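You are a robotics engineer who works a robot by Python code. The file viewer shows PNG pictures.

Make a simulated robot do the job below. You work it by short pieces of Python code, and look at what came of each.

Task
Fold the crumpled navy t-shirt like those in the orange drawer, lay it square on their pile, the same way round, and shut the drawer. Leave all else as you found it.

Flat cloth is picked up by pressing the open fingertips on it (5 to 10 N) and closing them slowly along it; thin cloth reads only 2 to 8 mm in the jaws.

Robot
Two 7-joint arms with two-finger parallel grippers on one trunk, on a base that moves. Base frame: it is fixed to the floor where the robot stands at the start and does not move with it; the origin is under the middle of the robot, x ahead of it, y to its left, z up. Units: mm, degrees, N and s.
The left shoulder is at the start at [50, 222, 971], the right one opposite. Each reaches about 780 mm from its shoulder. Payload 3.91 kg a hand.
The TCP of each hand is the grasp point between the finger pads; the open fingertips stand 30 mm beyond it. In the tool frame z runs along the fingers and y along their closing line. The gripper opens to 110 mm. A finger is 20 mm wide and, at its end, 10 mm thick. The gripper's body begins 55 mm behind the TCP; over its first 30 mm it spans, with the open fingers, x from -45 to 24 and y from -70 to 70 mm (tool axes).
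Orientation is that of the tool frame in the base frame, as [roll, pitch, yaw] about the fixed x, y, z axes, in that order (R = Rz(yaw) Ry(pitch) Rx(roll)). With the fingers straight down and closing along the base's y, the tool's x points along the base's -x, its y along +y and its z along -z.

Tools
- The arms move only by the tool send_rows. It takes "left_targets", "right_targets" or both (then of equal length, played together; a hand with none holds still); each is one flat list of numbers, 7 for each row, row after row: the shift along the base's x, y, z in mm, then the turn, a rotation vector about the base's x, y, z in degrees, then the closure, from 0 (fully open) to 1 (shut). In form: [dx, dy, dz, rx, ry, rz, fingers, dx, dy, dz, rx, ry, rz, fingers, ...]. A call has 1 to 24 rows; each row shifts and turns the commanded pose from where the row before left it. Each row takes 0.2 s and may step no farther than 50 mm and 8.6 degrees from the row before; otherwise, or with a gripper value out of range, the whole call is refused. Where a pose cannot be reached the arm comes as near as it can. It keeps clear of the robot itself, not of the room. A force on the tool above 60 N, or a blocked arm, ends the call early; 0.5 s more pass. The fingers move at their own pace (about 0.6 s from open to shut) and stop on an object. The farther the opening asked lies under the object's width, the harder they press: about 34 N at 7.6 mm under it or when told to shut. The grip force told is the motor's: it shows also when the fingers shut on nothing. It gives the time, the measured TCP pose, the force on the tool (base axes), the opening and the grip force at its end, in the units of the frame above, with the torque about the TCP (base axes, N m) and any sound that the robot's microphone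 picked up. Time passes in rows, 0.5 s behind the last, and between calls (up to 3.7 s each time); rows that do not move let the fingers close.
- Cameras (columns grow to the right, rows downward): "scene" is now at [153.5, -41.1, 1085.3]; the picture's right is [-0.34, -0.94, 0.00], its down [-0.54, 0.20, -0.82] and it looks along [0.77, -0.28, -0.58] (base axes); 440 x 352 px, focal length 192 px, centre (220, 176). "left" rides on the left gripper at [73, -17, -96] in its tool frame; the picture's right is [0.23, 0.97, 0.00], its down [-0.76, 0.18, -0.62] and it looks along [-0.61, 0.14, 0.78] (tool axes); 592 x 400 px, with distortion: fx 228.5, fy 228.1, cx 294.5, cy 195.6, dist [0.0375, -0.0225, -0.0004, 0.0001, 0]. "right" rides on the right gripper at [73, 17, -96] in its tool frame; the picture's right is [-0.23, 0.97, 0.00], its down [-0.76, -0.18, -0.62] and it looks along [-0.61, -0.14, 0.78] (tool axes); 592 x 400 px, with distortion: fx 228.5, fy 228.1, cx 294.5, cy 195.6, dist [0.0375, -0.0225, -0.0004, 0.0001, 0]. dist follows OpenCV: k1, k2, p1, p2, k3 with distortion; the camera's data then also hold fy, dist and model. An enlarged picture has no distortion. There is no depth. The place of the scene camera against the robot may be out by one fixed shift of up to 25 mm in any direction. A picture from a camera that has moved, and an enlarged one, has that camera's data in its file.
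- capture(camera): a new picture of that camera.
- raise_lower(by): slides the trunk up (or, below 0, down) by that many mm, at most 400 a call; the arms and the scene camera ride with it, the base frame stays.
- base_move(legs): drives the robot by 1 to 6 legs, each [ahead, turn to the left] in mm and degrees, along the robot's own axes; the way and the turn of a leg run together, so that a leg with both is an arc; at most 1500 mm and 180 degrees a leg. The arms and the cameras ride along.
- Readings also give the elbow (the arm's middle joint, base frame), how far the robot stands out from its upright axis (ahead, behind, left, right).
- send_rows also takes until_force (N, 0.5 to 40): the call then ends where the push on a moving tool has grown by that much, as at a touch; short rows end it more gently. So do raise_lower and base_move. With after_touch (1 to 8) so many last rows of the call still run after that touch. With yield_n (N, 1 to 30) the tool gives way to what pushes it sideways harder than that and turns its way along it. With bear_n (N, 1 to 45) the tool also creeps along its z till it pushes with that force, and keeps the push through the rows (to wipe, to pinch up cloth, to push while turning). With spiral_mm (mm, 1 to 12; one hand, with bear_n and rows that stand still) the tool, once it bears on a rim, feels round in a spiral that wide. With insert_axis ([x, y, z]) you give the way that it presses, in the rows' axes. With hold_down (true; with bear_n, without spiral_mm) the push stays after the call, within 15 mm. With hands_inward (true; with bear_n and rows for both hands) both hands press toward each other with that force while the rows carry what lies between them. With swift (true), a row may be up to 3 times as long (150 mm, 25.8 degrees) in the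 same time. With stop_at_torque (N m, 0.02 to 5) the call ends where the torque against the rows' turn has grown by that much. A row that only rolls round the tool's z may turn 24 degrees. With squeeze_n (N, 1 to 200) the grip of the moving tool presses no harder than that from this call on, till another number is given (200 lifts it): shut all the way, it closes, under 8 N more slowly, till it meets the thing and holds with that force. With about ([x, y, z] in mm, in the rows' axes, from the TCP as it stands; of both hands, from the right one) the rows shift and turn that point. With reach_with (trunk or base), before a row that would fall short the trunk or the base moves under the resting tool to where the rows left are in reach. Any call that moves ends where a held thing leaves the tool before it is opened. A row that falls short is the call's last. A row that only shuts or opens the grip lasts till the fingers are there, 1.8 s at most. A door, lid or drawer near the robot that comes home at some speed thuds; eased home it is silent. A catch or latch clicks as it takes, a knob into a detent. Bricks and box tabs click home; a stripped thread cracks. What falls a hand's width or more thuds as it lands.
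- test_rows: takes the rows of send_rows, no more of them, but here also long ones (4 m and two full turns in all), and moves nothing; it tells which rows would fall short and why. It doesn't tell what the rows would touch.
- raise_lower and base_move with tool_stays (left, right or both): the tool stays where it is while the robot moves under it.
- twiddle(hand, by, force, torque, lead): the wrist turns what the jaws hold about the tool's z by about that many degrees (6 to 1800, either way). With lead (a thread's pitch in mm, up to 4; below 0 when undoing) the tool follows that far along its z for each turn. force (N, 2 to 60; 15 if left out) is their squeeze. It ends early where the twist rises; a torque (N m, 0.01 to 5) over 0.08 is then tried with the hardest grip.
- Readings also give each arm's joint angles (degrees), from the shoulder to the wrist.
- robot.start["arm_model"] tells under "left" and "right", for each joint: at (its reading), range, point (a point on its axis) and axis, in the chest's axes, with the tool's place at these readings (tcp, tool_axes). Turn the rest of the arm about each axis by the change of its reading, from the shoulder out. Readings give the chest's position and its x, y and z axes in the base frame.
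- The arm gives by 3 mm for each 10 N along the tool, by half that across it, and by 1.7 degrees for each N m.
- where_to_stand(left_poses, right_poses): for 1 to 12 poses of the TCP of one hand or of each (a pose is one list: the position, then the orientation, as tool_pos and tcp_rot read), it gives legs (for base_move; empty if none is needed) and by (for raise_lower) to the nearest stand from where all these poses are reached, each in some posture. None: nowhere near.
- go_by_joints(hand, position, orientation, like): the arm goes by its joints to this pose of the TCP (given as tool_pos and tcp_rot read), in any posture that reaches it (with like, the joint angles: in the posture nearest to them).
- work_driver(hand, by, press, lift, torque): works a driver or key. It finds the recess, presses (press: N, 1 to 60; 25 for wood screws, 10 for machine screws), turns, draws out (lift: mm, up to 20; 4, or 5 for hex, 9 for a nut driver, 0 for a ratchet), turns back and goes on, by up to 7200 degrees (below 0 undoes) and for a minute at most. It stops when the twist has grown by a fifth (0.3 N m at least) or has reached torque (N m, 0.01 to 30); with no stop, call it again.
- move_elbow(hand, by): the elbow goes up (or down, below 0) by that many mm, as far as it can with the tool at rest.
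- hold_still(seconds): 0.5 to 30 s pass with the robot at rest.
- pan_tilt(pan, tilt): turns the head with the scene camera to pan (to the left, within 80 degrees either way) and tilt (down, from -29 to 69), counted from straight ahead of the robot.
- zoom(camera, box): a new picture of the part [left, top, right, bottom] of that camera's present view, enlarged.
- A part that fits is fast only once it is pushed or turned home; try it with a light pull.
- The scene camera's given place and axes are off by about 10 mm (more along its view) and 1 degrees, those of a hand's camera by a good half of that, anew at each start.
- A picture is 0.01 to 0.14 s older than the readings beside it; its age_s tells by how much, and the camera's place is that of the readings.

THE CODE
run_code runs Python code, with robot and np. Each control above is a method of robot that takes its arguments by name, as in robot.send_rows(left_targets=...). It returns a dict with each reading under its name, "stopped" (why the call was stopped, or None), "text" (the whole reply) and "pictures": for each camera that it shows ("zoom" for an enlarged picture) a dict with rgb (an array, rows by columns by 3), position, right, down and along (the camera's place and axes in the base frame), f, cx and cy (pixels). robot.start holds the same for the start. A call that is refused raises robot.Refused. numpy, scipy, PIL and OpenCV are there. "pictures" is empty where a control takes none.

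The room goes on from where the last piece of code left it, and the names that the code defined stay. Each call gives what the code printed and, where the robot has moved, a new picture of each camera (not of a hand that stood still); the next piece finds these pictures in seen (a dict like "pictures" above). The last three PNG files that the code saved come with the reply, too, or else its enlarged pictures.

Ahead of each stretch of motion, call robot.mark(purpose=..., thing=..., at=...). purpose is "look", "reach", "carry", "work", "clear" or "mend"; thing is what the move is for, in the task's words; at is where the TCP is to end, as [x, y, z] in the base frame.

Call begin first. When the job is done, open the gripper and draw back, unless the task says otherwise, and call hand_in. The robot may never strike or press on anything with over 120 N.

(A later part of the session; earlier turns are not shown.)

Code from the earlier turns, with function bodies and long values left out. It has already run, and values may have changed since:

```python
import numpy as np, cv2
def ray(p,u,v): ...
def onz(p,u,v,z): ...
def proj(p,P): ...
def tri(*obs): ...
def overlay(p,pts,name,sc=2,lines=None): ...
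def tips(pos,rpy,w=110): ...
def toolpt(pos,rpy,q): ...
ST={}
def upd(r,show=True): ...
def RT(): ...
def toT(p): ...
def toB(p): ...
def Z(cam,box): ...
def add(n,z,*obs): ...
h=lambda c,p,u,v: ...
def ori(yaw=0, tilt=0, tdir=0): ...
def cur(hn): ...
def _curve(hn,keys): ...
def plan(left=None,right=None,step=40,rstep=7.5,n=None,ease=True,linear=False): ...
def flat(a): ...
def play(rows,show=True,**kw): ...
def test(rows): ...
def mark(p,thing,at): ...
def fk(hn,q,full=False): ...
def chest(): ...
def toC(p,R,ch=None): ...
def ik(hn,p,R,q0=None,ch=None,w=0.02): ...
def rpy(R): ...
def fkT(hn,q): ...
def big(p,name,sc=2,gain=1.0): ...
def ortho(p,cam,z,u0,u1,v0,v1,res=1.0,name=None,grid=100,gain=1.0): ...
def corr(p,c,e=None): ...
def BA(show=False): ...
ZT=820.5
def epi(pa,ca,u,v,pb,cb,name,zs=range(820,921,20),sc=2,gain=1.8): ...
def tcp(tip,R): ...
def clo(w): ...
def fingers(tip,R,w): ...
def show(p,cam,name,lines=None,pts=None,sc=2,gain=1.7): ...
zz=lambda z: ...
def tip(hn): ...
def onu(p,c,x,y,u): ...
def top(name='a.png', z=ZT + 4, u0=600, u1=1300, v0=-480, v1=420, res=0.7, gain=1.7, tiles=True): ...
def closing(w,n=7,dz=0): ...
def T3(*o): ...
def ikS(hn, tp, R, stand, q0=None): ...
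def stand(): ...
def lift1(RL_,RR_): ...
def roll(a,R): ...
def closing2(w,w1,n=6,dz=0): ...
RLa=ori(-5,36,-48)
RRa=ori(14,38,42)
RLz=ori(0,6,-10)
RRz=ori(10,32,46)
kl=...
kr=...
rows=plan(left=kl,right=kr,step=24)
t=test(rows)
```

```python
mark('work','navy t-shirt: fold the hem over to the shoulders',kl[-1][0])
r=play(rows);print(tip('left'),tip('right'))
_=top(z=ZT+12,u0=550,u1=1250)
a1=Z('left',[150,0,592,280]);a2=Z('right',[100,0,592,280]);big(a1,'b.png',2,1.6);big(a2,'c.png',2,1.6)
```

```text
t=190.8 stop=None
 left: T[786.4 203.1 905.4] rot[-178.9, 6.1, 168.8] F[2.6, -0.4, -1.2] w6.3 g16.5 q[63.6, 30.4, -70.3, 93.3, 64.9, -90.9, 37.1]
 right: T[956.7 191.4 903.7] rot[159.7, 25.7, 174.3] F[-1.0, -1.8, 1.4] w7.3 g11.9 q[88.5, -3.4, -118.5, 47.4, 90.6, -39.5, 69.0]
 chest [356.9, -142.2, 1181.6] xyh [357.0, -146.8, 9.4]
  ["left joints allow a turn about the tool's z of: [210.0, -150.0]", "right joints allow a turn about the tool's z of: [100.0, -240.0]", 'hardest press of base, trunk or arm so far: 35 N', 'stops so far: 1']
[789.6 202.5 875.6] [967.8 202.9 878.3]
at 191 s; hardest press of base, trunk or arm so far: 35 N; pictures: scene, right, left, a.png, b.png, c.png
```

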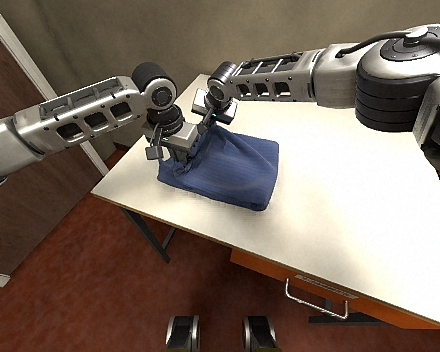

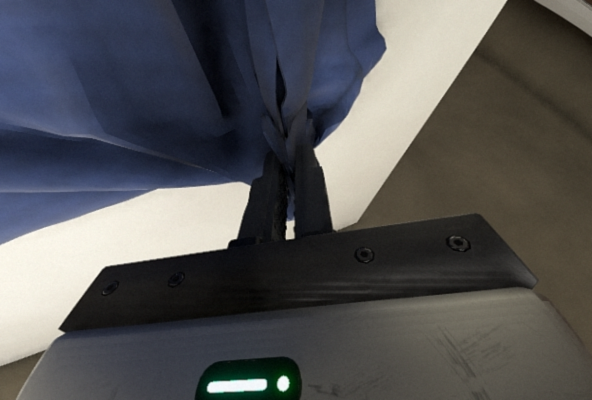

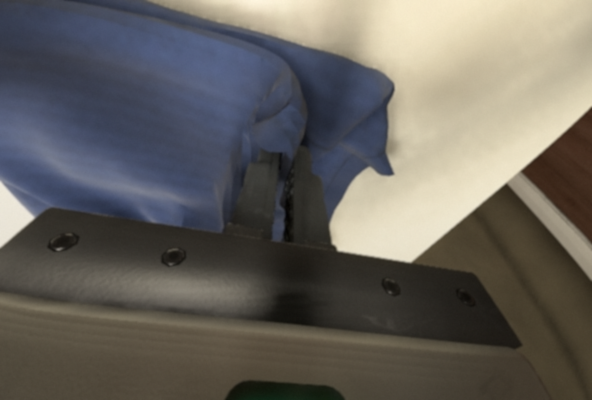

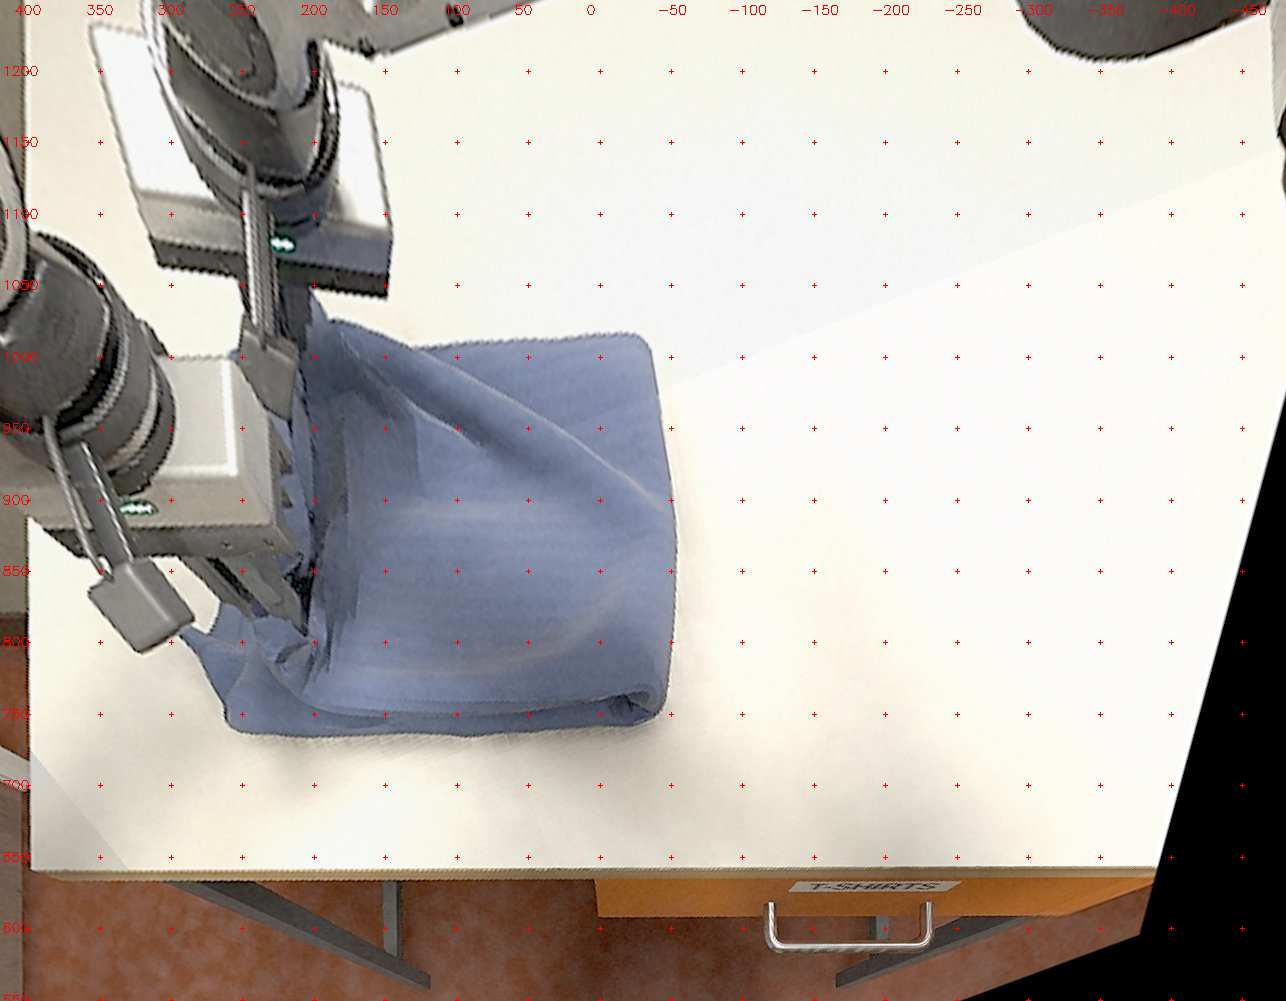

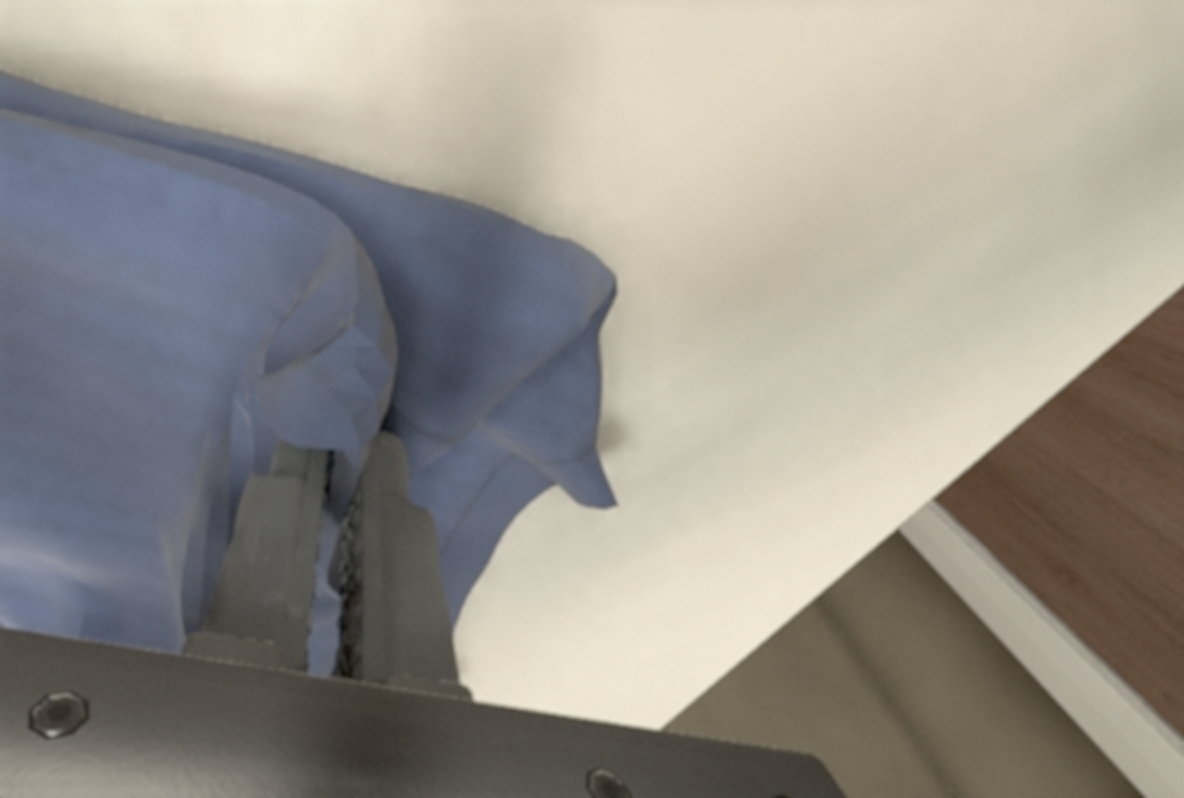

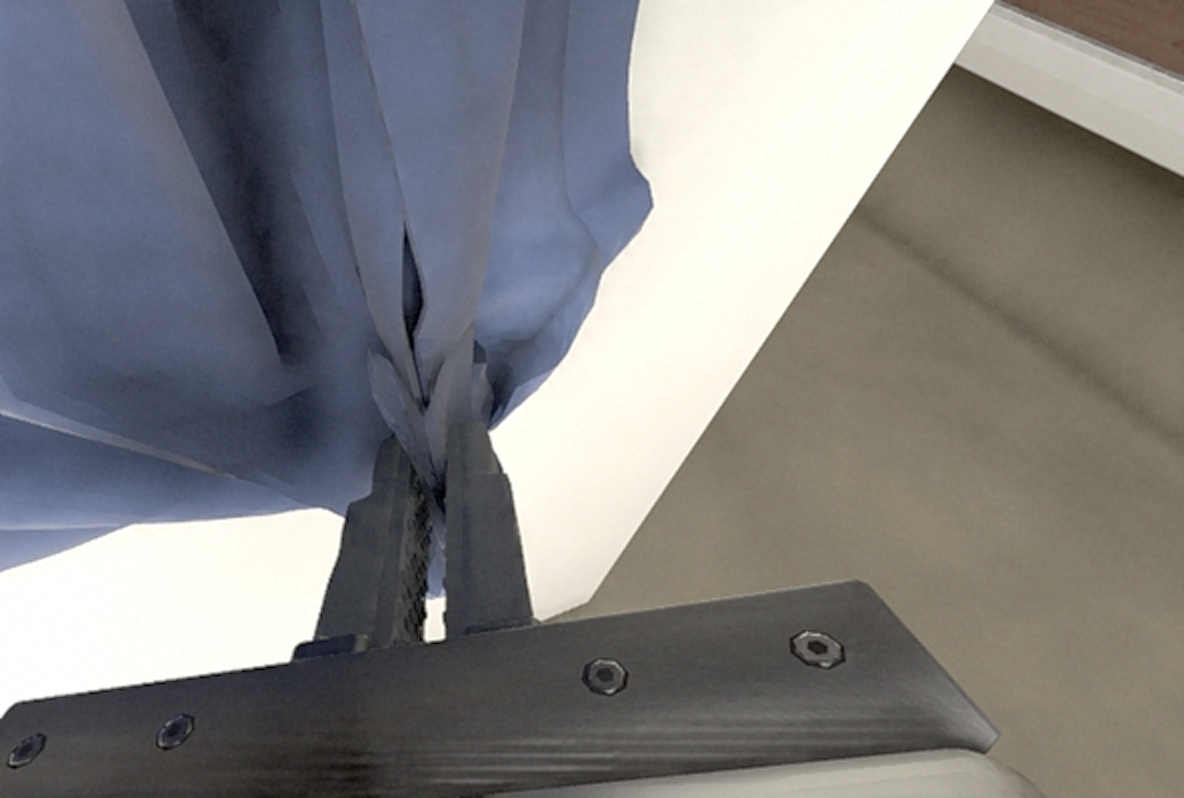

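```python
RLz2=ori(0,4,-10);RRz2=ori(10,31,46)
r=play(plan(left=[(tcp([789,206,ZT+34],RLz2),RLz2)],right=[(tcp([968,205,ZT+44],RRz2),RRz2)],step=10),show=False)
pL=cur('left')[0];pR=cur('right')[0]
mark('clear','navy t-shirt',pL+[0,60,120])
r=play({'left':np.array([[0,0,0,0,0,0,clo(30)]]),'right':np.array([[0,0,0,0,0,0,clo(30)]])},show=False)
kl=[(pL+[0,22,8],RLz2),(pL+[0,44,22],RLz2),(pL+[-15,60,70],RLz2),([740,300,1030],ori(0,20,0),clo(50))]
kr=[(pR+[0,22,8],RRz2),(pR+[0,38,22],ori(10,33,48)),(pR+[-10,20,75],RRz2),([880,30,1030],ori(20,28,35),clo(50))]
rows=plan(left=kl,right=kr,step=22);t=test(rows)
r=play(rows)
_=top(z=ZT+15,u0=600,u1=1150,v0=-150,v1=420,res=0.5)
s1=Z('scene',[150,110,290,222]);big(s1,'b.png',3,1.8)
```

```text
16 rows: every row is in reach
t=200.6 stop=None
 left: T[ 740.9  300.4 1031. ] rot[-180.0, 19.6, 168.7] F[-0.6, -2.9, 0.5] w49.6 g0.1 q[68.9, 53.7, -58.0, 111.8, 73.1, -91.4, 31.3]
 right: T[ 879.7   29.9 1030. ] rot[172.0, 27.2, -173.3] F[1.3, 0.2, -0.5] w49.4 g0.0 q[119.9, 26.3, -124.0, 105.3, 84.2, -51.0, 81.7]
 chest [356.9, -142.1, 1181.2] xyh [357.0, -146.7, 9.4]
  ["left joints allow a turn about the tool's z of: [200.0, -140.0]", "right joints allow a turn about the tool's z of: [90.0, -250.0]", 'hardest press of base, trunk or arm so far: 35 N', 'stops so far: 1']
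at 201 s; hardest press of base, trunk or arm so far: 35 N; pictures: scene, right, left, a.png, b.png
```

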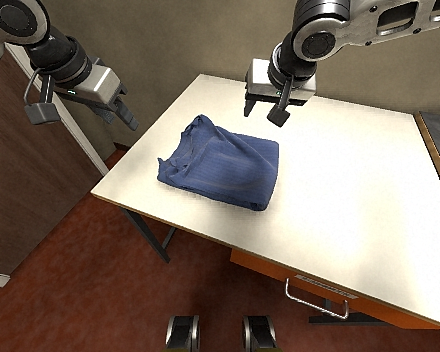

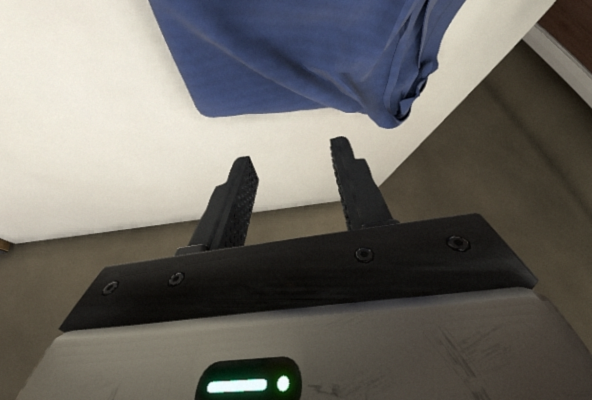

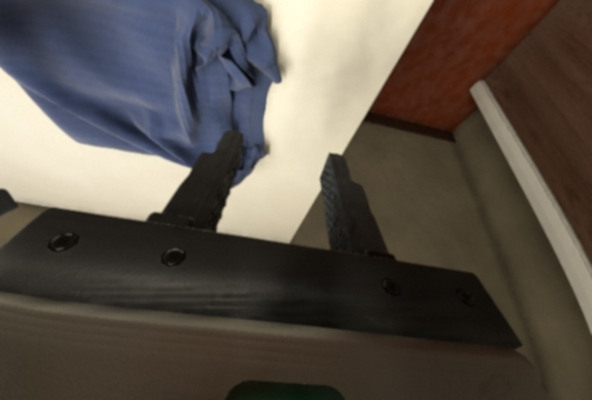

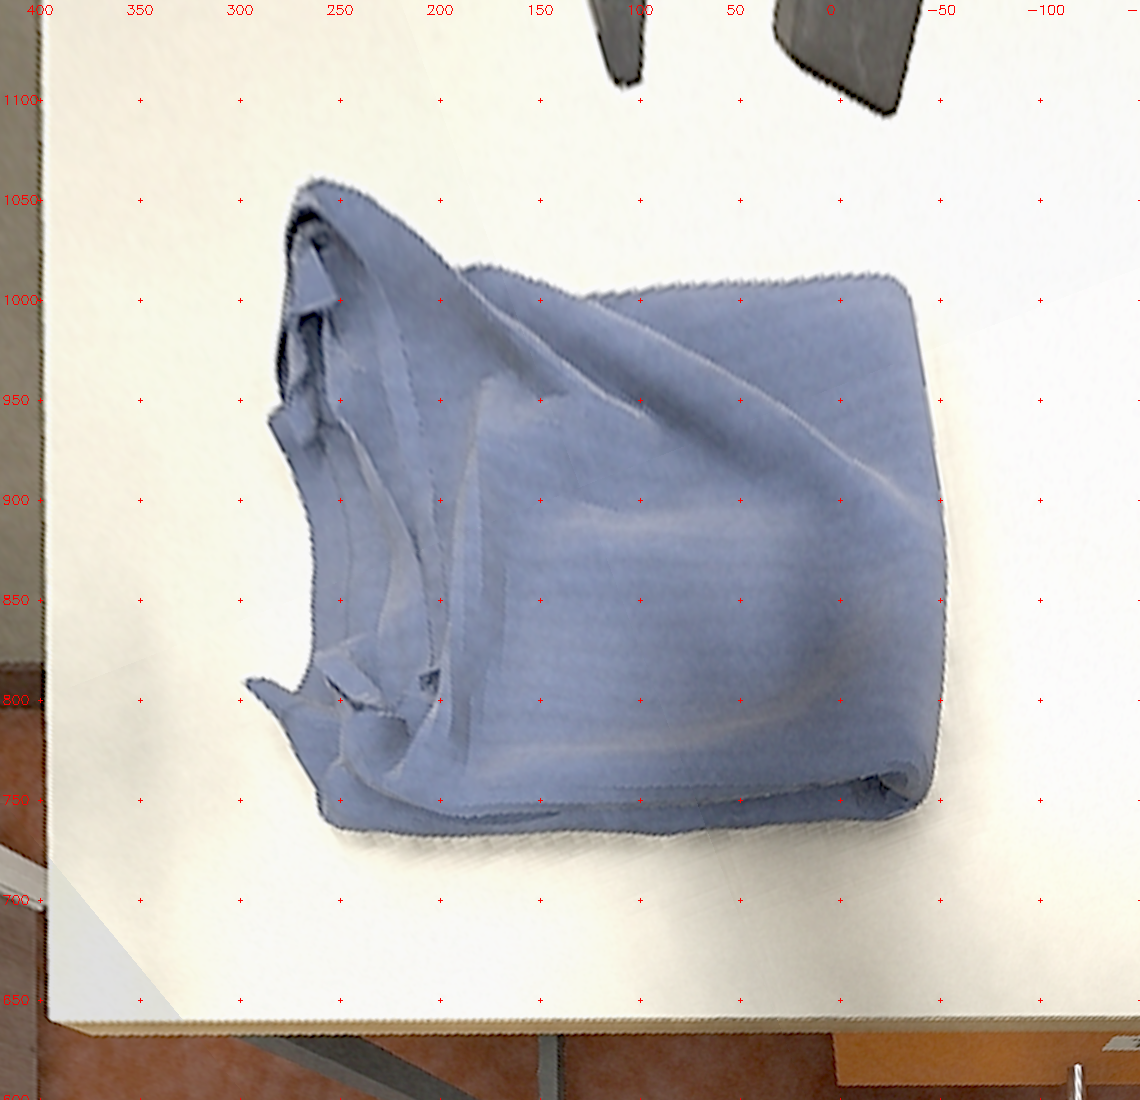

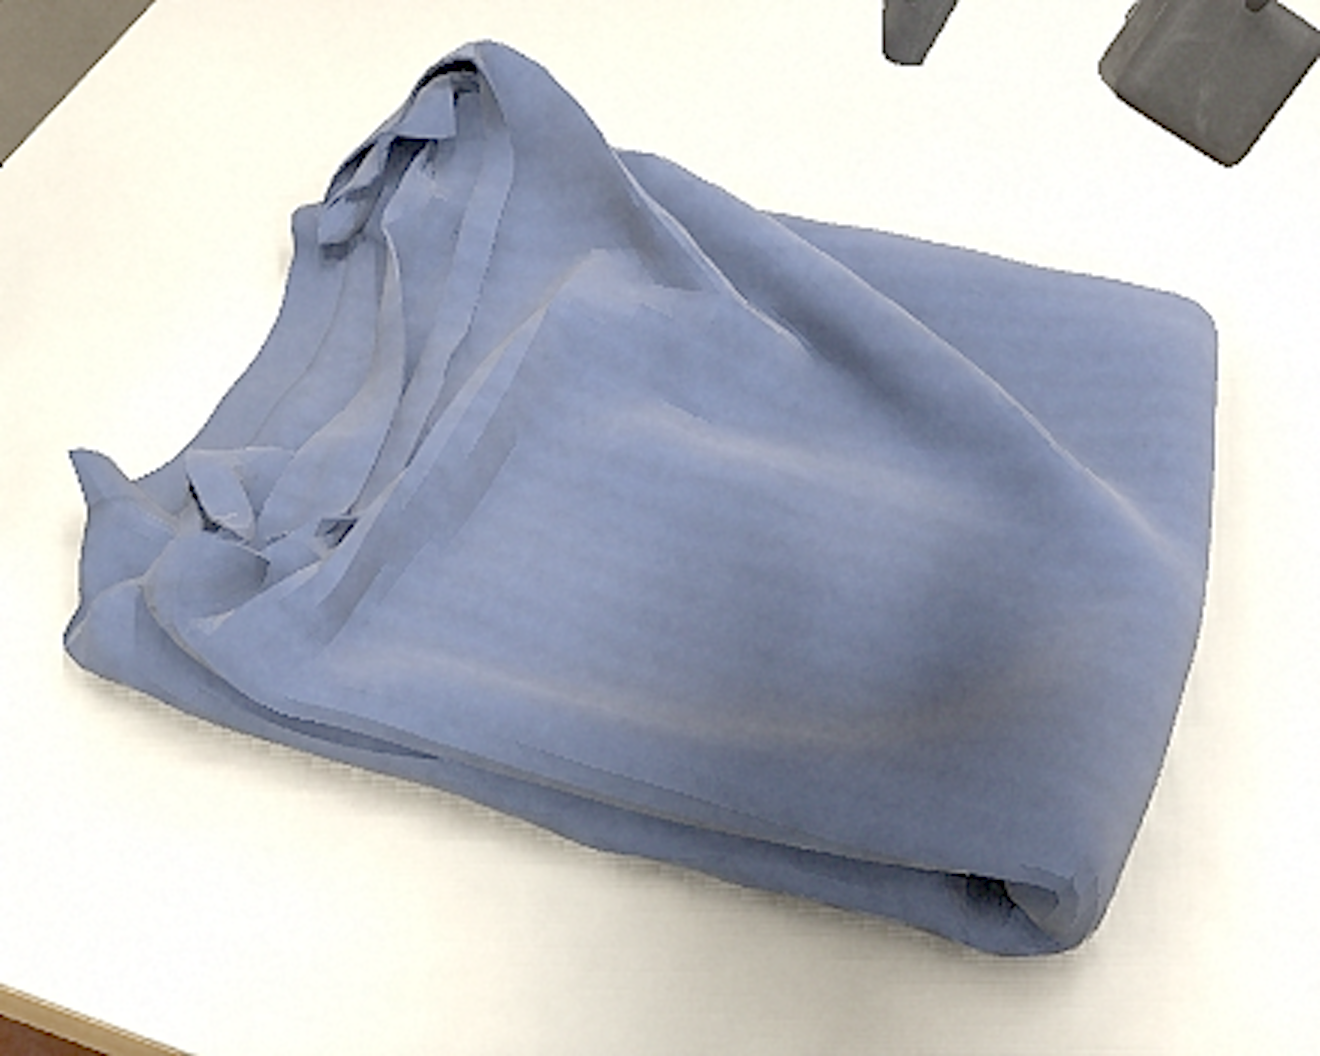

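```python
import inspect
print(stand(), cur('left')[0], cur('right')[0])
r=robot.capture(camera='scene')
p=r['pictures']['scene']
big(p,'a.png',3,1.3)
r=robot.capture(camera='left'); pl=r['pictures']['left']; big(pl,'b.png',2,1.3)
r=robot.capture(camera='right'); pr=r['pictures']['right']; big(pr,'c.png',2,1.3)
```

```text
[ 377.7  -70.1   20.4 1181.2] [ 740.9  300.4 1031. ] [ 879.7   29.9 1030. ]
at 201 s; hardest press of base, trunk or arm so far: 35 N; pictures: a.png, b.png, c.png
```

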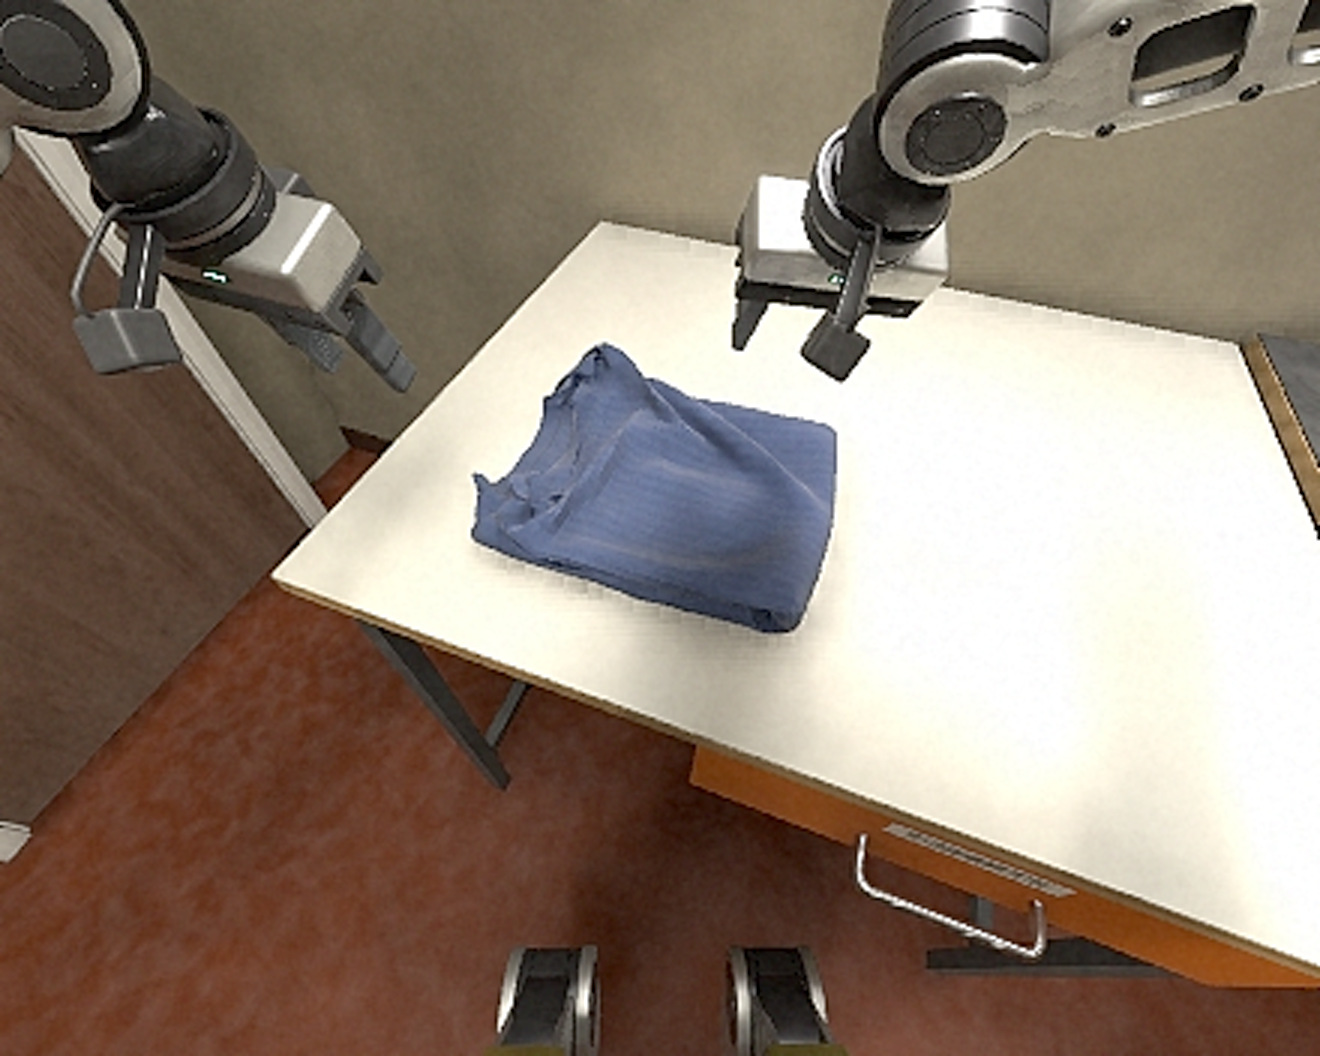

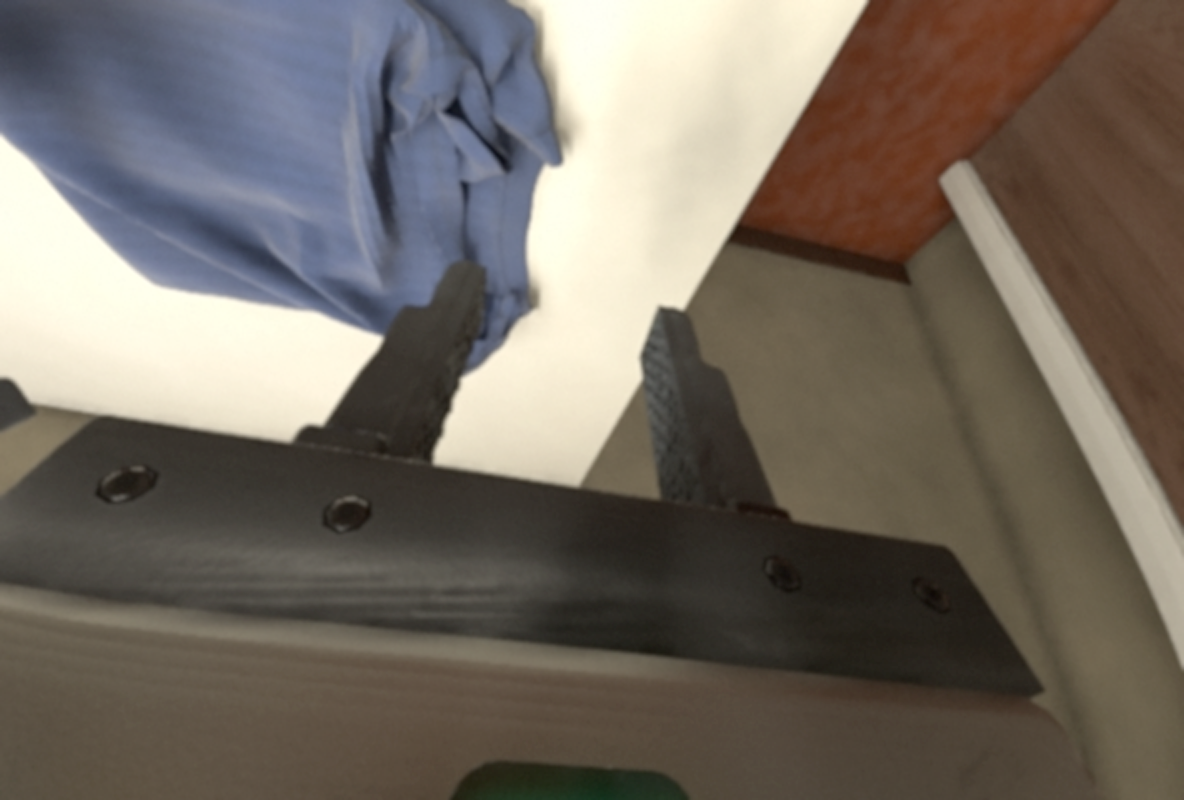

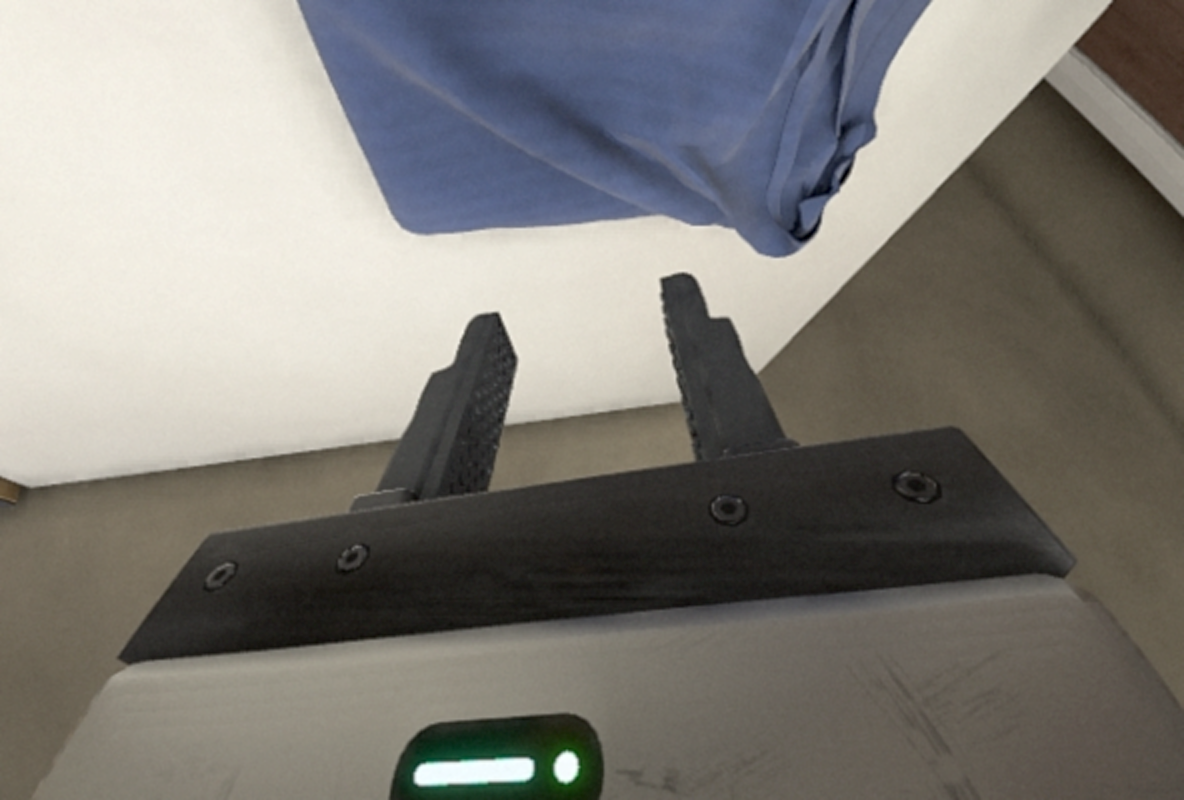

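```python
a=Z('scene',[145,100,245,200])
b=Z('right',[330,0,490,140])
c=Z('left',[160,0,310,190])
for n,p in (('a.png',a),('b.png',b),('c.png',c)):
    print(type(p), p['rgb'].shape if isinstance(p,dict) else None)
    big(p,n,2,1.5)
```

```text
<class 'dict'> (352, 440, 3)
<class 'dict'> (399, 592, 3)
<class 'dict'> (399, 592, 3)
at 201 s; hardest press of base, trunk or arm so far: 35 N; pictures: a.png, b.png, c.png
```

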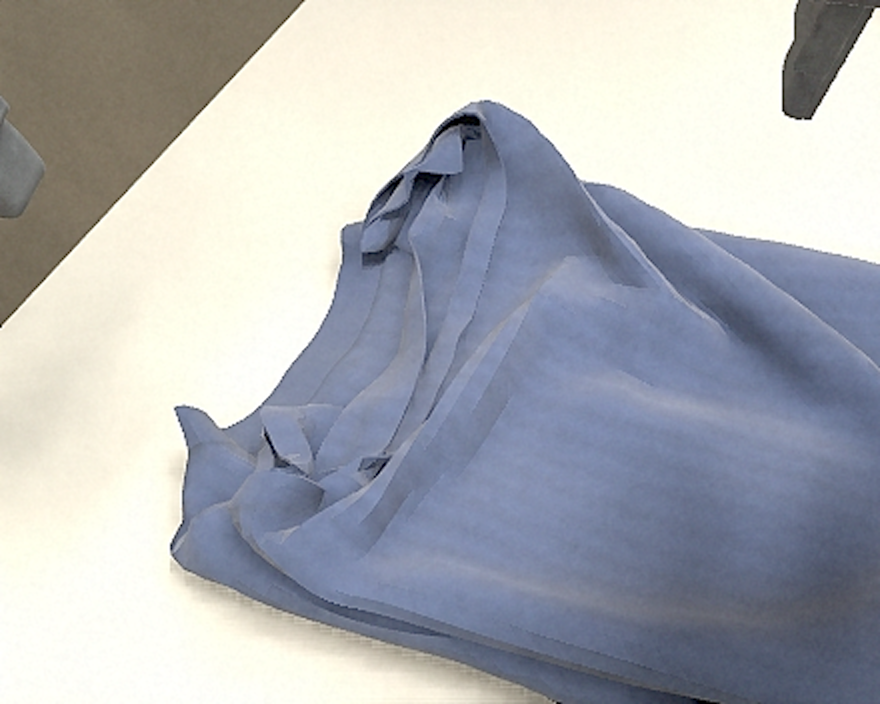

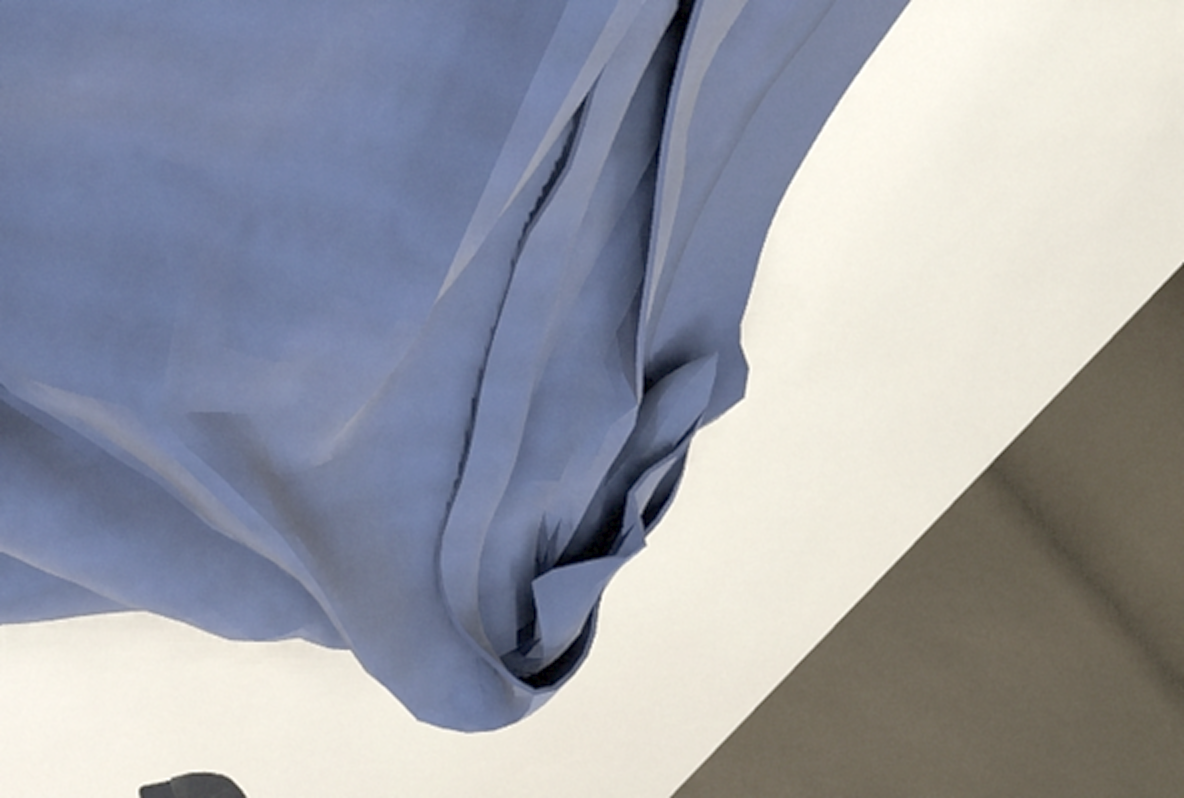

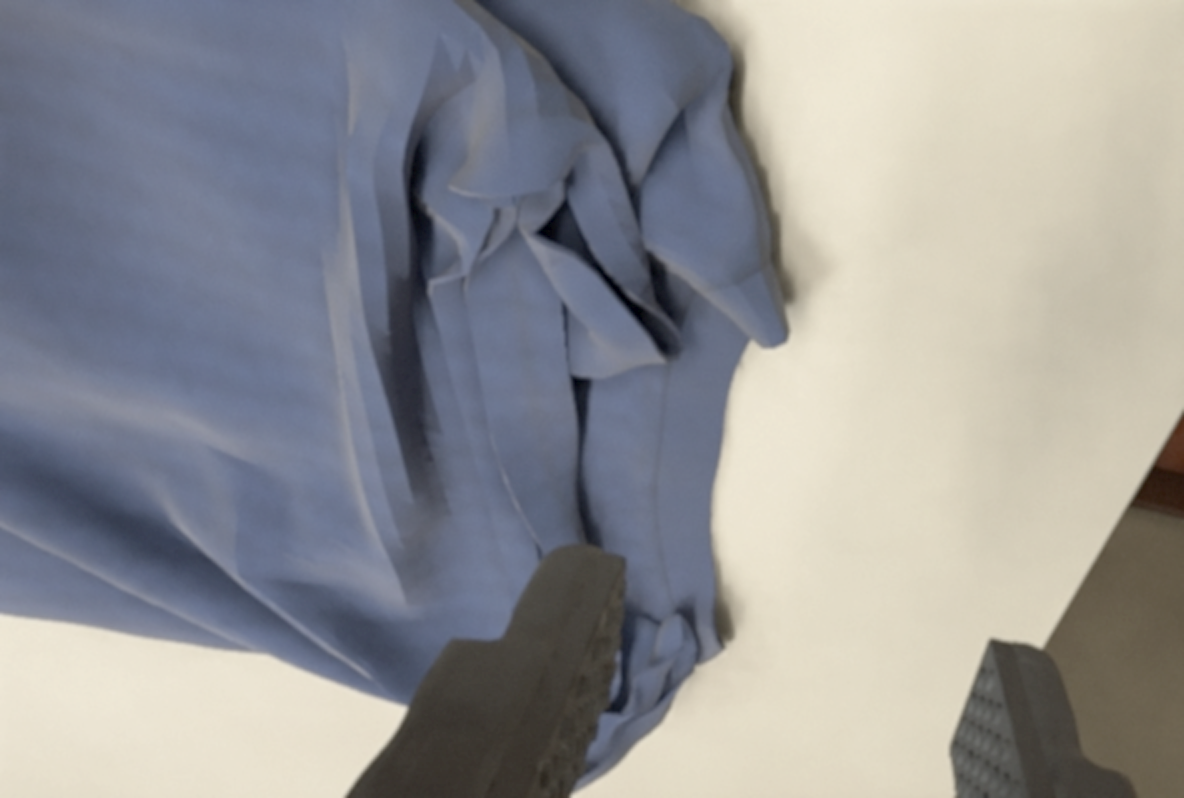

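```python
import dis
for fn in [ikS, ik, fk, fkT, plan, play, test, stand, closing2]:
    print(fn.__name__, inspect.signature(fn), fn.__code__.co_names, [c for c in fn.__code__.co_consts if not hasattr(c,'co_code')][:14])
print(ST.keys())
print({k:ST[k] for k in ST if k not in('pictures','text')})
o=ikS('right',np.array([616+17,-216,705.]),ori(90,60,0),(340,265,-70,1100))
print(o)
print(robot.start['arm_model']['right'])
```

```text
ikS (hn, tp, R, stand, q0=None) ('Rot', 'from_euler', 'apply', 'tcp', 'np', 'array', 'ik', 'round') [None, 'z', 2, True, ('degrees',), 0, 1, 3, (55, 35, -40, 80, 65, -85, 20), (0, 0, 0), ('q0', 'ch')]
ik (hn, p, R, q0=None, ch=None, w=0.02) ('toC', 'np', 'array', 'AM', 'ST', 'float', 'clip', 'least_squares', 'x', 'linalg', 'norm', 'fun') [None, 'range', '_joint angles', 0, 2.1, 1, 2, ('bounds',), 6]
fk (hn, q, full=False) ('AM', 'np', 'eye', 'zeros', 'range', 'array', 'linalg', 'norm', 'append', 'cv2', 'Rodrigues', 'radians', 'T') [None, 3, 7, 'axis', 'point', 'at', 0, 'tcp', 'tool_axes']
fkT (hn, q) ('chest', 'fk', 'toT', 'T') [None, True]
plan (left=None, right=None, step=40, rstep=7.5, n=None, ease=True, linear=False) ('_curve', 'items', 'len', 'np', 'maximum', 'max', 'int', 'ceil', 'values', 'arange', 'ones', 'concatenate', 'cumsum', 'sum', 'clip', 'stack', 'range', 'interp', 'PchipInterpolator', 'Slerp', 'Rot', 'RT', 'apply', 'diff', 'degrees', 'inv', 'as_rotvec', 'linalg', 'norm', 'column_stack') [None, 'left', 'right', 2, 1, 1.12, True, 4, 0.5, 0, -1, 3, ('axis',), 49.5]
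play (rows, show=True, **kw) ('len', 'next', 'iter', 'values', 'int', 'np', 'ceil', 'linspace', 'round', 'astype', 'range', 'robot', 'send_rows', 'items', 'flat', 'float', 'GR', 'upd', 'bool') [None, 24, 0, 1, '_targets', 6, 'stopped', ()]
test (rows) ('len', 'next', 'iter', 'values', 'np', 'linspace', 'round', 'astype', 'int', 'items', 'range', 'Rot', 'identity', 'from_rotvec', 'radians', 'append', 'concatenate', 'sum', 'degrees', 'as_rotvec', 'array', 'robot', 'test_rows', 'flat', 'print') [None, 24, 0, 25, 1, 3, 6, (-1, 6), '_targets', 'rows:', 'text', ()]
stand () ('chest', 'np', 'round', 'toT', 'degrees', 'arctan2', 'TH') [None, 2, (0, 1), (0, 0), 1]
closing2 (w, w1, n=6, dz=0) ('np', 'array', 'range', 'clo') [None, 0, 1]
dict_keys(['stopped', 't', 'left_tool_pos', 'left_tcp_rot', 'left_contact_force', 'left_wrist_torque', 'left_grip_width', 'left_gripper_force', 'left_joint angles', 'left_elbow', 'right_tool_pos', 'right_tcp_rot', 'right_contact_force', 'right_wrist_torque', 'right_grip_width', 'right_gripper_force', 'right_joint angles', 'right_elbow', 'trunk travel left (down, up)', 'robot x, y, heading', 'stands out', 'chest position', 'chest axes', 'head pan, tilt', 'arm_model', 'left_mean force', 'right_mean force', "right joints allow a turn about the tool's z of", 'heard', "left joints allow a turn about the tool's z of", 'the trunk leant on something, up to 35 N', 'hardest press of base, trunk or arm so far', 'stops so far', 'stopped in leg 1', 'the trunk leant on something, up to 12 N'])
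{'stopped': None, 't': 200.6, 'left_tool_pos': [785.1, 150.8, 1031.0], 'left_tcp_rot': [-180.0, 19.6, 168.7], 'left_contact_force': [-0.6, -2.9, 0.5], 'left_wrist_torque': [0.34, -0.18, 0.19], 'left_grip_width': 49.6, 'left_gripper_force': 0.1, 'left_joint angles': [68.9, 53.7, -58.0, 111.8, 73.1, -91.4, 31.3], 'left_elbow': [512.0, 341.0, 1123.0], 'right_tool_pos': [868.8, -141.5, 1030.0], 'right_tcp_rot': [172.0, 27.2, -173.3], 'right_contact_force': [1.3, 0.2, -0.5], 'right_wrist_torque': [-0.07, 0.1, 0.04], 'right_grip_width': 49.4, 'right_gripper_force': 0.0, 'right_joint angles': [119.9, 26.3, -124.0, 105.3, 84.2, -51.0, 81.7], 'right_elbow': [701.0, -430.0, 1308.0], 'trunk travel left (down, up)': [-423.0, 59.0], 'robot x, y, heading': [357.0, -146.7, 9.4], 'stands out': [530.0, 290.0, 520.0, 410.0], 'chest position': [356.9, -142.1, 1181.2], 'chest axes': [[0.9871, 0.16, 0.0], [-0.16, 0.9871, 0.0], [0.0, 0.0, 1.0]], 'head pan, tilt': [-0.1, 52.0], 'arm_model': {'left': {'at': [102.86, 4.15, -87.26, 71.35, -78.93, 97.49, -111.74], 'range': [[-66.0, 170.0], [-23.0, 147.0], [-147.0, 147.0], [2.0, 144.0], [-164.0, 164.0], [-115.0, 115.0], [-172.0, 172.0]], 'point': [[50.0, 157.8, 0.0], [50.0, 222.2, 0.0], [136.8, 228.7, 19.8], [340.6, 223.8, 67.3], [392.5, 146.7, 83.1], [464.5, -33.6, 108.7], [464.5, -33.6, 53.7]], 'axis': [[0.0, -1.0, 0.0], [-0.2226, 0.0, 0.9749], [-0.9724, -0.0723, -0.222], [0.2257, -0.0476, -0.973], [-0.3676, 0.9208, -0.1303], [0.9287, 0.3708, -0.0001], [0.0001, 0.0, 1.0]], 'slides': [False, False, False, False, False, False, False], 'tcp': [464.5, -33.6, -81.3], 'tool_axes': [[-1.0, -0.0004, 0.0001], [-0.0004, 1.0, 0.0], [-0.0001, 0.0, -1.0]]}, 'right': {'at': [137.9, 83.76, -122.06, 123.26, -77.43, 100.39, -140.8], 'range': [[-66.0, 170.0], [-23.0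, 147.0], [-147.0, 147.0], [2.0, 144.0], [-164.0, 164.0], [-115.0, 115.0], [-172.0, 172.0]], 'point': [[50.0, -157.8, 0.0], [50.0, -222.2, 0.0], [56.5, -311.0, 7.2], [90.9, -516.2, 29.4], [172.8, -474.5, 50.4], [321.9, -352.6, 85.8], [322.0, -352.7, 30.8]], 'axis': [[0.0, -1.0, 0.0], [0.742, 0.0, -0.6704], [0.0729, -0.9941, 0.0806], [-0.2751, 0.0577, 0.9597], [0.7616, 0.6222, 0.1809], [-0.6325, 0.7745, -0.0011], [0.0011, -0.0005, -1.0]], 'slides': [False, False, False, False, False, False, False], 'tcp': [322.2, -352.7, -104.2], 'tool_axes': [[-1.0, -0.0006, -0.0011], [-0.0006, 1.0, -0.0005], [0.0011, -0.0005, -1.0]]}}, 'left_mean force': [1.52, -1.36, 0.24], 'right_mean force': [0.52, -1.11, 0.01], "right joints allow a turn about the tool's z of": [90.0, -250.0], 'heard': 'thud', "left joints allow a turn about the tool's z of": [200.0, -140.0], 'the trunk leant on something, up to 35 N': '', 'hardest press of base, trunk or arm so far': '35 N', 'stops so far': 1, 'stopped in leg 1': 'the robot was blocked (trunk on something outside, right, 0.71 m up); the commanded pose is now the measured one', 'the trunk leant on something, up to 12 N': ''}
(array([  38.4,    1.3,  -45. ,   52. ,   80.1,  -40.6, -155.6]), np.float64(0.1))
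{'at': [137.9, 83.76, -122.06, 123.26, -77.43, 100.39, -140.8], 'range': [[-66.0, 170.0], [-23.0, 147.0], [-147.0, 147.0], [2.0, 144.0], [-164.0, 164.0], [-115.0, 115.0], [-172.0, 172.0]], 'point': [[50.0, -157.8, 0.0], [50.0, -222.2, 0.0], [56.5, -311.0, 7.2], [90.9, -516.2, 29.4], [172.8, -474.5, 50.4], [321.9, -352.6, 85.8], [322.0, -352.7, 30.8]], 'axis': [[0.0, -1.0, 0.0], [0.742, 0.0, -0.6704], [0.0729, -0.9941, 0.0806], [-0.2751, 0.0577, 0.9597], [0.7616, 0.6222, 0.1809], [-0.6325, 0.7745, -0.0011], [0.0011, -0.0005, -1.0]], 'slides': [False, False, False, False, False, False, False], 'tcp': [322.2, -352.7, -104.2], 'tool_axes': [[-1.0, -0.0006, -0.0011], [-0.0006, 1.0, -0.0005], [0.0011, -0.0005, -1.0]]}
at 201 s; hardest press of base, trunk or arm so far: 35 N; pictures: none, as the robot has not moved
```

```python
def arc(st,legs):
    u,v,h=st[:3]; out=[(u,v,h)]
    for d,t in legs:
        n=20
        for i in range(n):
            hm=np.radians(h+t/n/2); u+=d/n*np.cos(hm); v+=d/n*np.sin(hm); h+=t/n; out.append((u,v,h))
    return np.array(out)
def clear(path):
    P=path[:,:2]
    leg=np.hypot(np.maximum(665-P[:,0],0),np.maximum(np.maximum(365-P[:,1],P[:,1]-405),0)).min()-290
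    return leg
w=arc(stand(),[(-75,-120),(-255,12)]); print(w[20],w[-1],clear(w))
o=fk('right',np.array(ST['right_joint angles']),True); print([type(x) for x in o],[np.shape(x) for x in o])
Rd=ori(-90,60,0); print(np.round(Rd.as_matrix() if hasattr(Rd,'as_matrix') else Rd,2))
zd=np.array([np.sin(np.radians(60)),0,-.5])
q=np.array([60,35,-50,90,70,-70,20.])
for du in (-75,0,-150,-300,-400,-480):
    tp=np.array([616,-216,715.5])+zd*20+[du,0,0]
    q,e=ikS('right',tp,Rd,(350,222,-88,1100),q); print('drawer',du,q,e)
print()
for Q in [(285,470,-40,1100),(310,420,-35,1100),(330,380,-25,1100)]:
    for hn,tp,R in (('left',[972,250,821],ori(0,30,0)),('right',[780,240,821],ori(0,15,0))):
        print(Q,hn,*ikS(hn,np.array(tp,float),R,Q))
print()
for S in [(380,215,-88,1100)]:
    ql=qr=None
    for u,z,ro in ((610,1075,0),(500,950,0),(400,830,0),(300,725,0)):
        ql,el=ikS('left',np.array([u,-350,z],float),ori(-90,35,-90),S,ql)
        qr,er=ikS('right',np.array([u,-155,z],float),ori(-90,25,-30),S,qr)
        print(u,z,ql,el,qr,er)
```

```text
[329.9 -30.5 -99.6] [345.9 223.5 -87.6] 59.098775794911944
[<class 'numpy.ndarray'>, <class 'numpy.ndarray'>, <class 'list'>] [(3,), (3, 3), (7, 3)]
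[[-0.   0.5  0.9]
 [ 1.   0.   0. ]
 [-0.   0.9 -0.5]]
drawer -75 [ 34.9  -3.  -52.2  58.2  79.5 -47.3  21.5] 0.0
drawer 0 [ 40.8 -18.4 -51.2  36.4  81.3 -42.9  13.9] 0.0
drawer -150 [ 30.7   8.7 -49.   70.2  82.2 -51.8  21.1] 0.0
drawer -300 [ 23.8  27.1 -39.   79.8  94.2 -61.3  11.1] 0.0
drawer -400 [ 20.7  36.3 -31.8  77.2 103.1 -69.4   1.2] 0.0
drawer -480 [ 20.4  41.7 -27.2  69.7 108.7 -77.4  -7.6] 0.0

(285, 470, -40, 1100) left [ 65.2  19.4 -53.1  53.4  27.6 -83.2  64.4] 0.0
(285, 470, -40, 1100) right [ 68.  -15.1 -63.8  50.2  48.5 -84.3  17.2] 0.0
(310, 420, -35, 1100) left [ 60.   21.7 -51.5  67.4  26.3 -88.5  65.4] 0.0
(310, 420, -35, 1100) right [ 63.2  -7.9 -65.5  69.2  46.3 -91.   30.6] 0.0
(330, 380, -25, 1100) left [ 60.7  14.4 -54.8  67.8  25.9 -88.1  63.4] 0.0
(330, 380, -25, 1100) right [ 58.6   2.4 -64.1  86.5  44.3 -98.   43.3] 0.0

610 1075 [  78.5   33.6  -41.4   94.8   53.4 -106.7   37.3] 0.0 [  90.   -21.   -53.6   75.5   65.  -103.7   89.1] 0.0
500 950 [ 66.3  23.2 -52.8  98.9  39.5 -98.7  51.2] 0.0 [  69.1    3.   -61.2  108.5   60.9 -101.1   92.4] 0.0
400 830 [ 57.9   9.5 -64.7  86.2  25.2 -87.2  59.9] 0.0 [ 52.5  27.2 -66.5 122.2  52.6 -87.1  83.7] 0.0
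300 725 [ 53.5 -10.3 -72.8  55.8  15.9 -70.8  65.8] 0.0 [ 39.3  47.9 -69.9 120.8  48.3 -64.8  70. ] 0.0
at 201 s; hardest press of base, trunk or arm so far: 35 N; pictures: none, as the robot has not moved
```

```python
p=corr(robot.capture(camera='scene')['pictures']['scene'],'head')
from PIL import Image, ImageDraw
im=Image.fromarray(np.clip(p['rgb']*1.4,0,255).astype('uint8')).resize((1320,1056),Image.BICUBIC); d=ImageDraw.Draw(im)
for c,col in (((355,222),'yellow'),((305,375),'cyan')):
    pts=[]
    for a in np.radians(np.arange(0,361,6)):
        P=np.array([c[0]+290*np.cos(a),c[1]+290*np.sin(a),0.])
        x=np.array(proj(p,toB(P))).ravel()[:2]; pts.append((3*x[0],3*x[1]))
    d.line(pts,fill=col,width=2)
im.save('a.png')
for px in ((0,351),(220,351),(0,280),(168,261)):
    print(px,np.round(toT(onz(p,*px,0))))
```

```text
(0, 351) [ 48. 925.   0.]
(220, 351) [413. -66.   0.]
(0, 280) [ 259. 1226.    0.]
(168, 261) [688. 378.   0.]
at 201 s; hardest press of base, trunk or arm so far: 35 N; pictures: a.png
```

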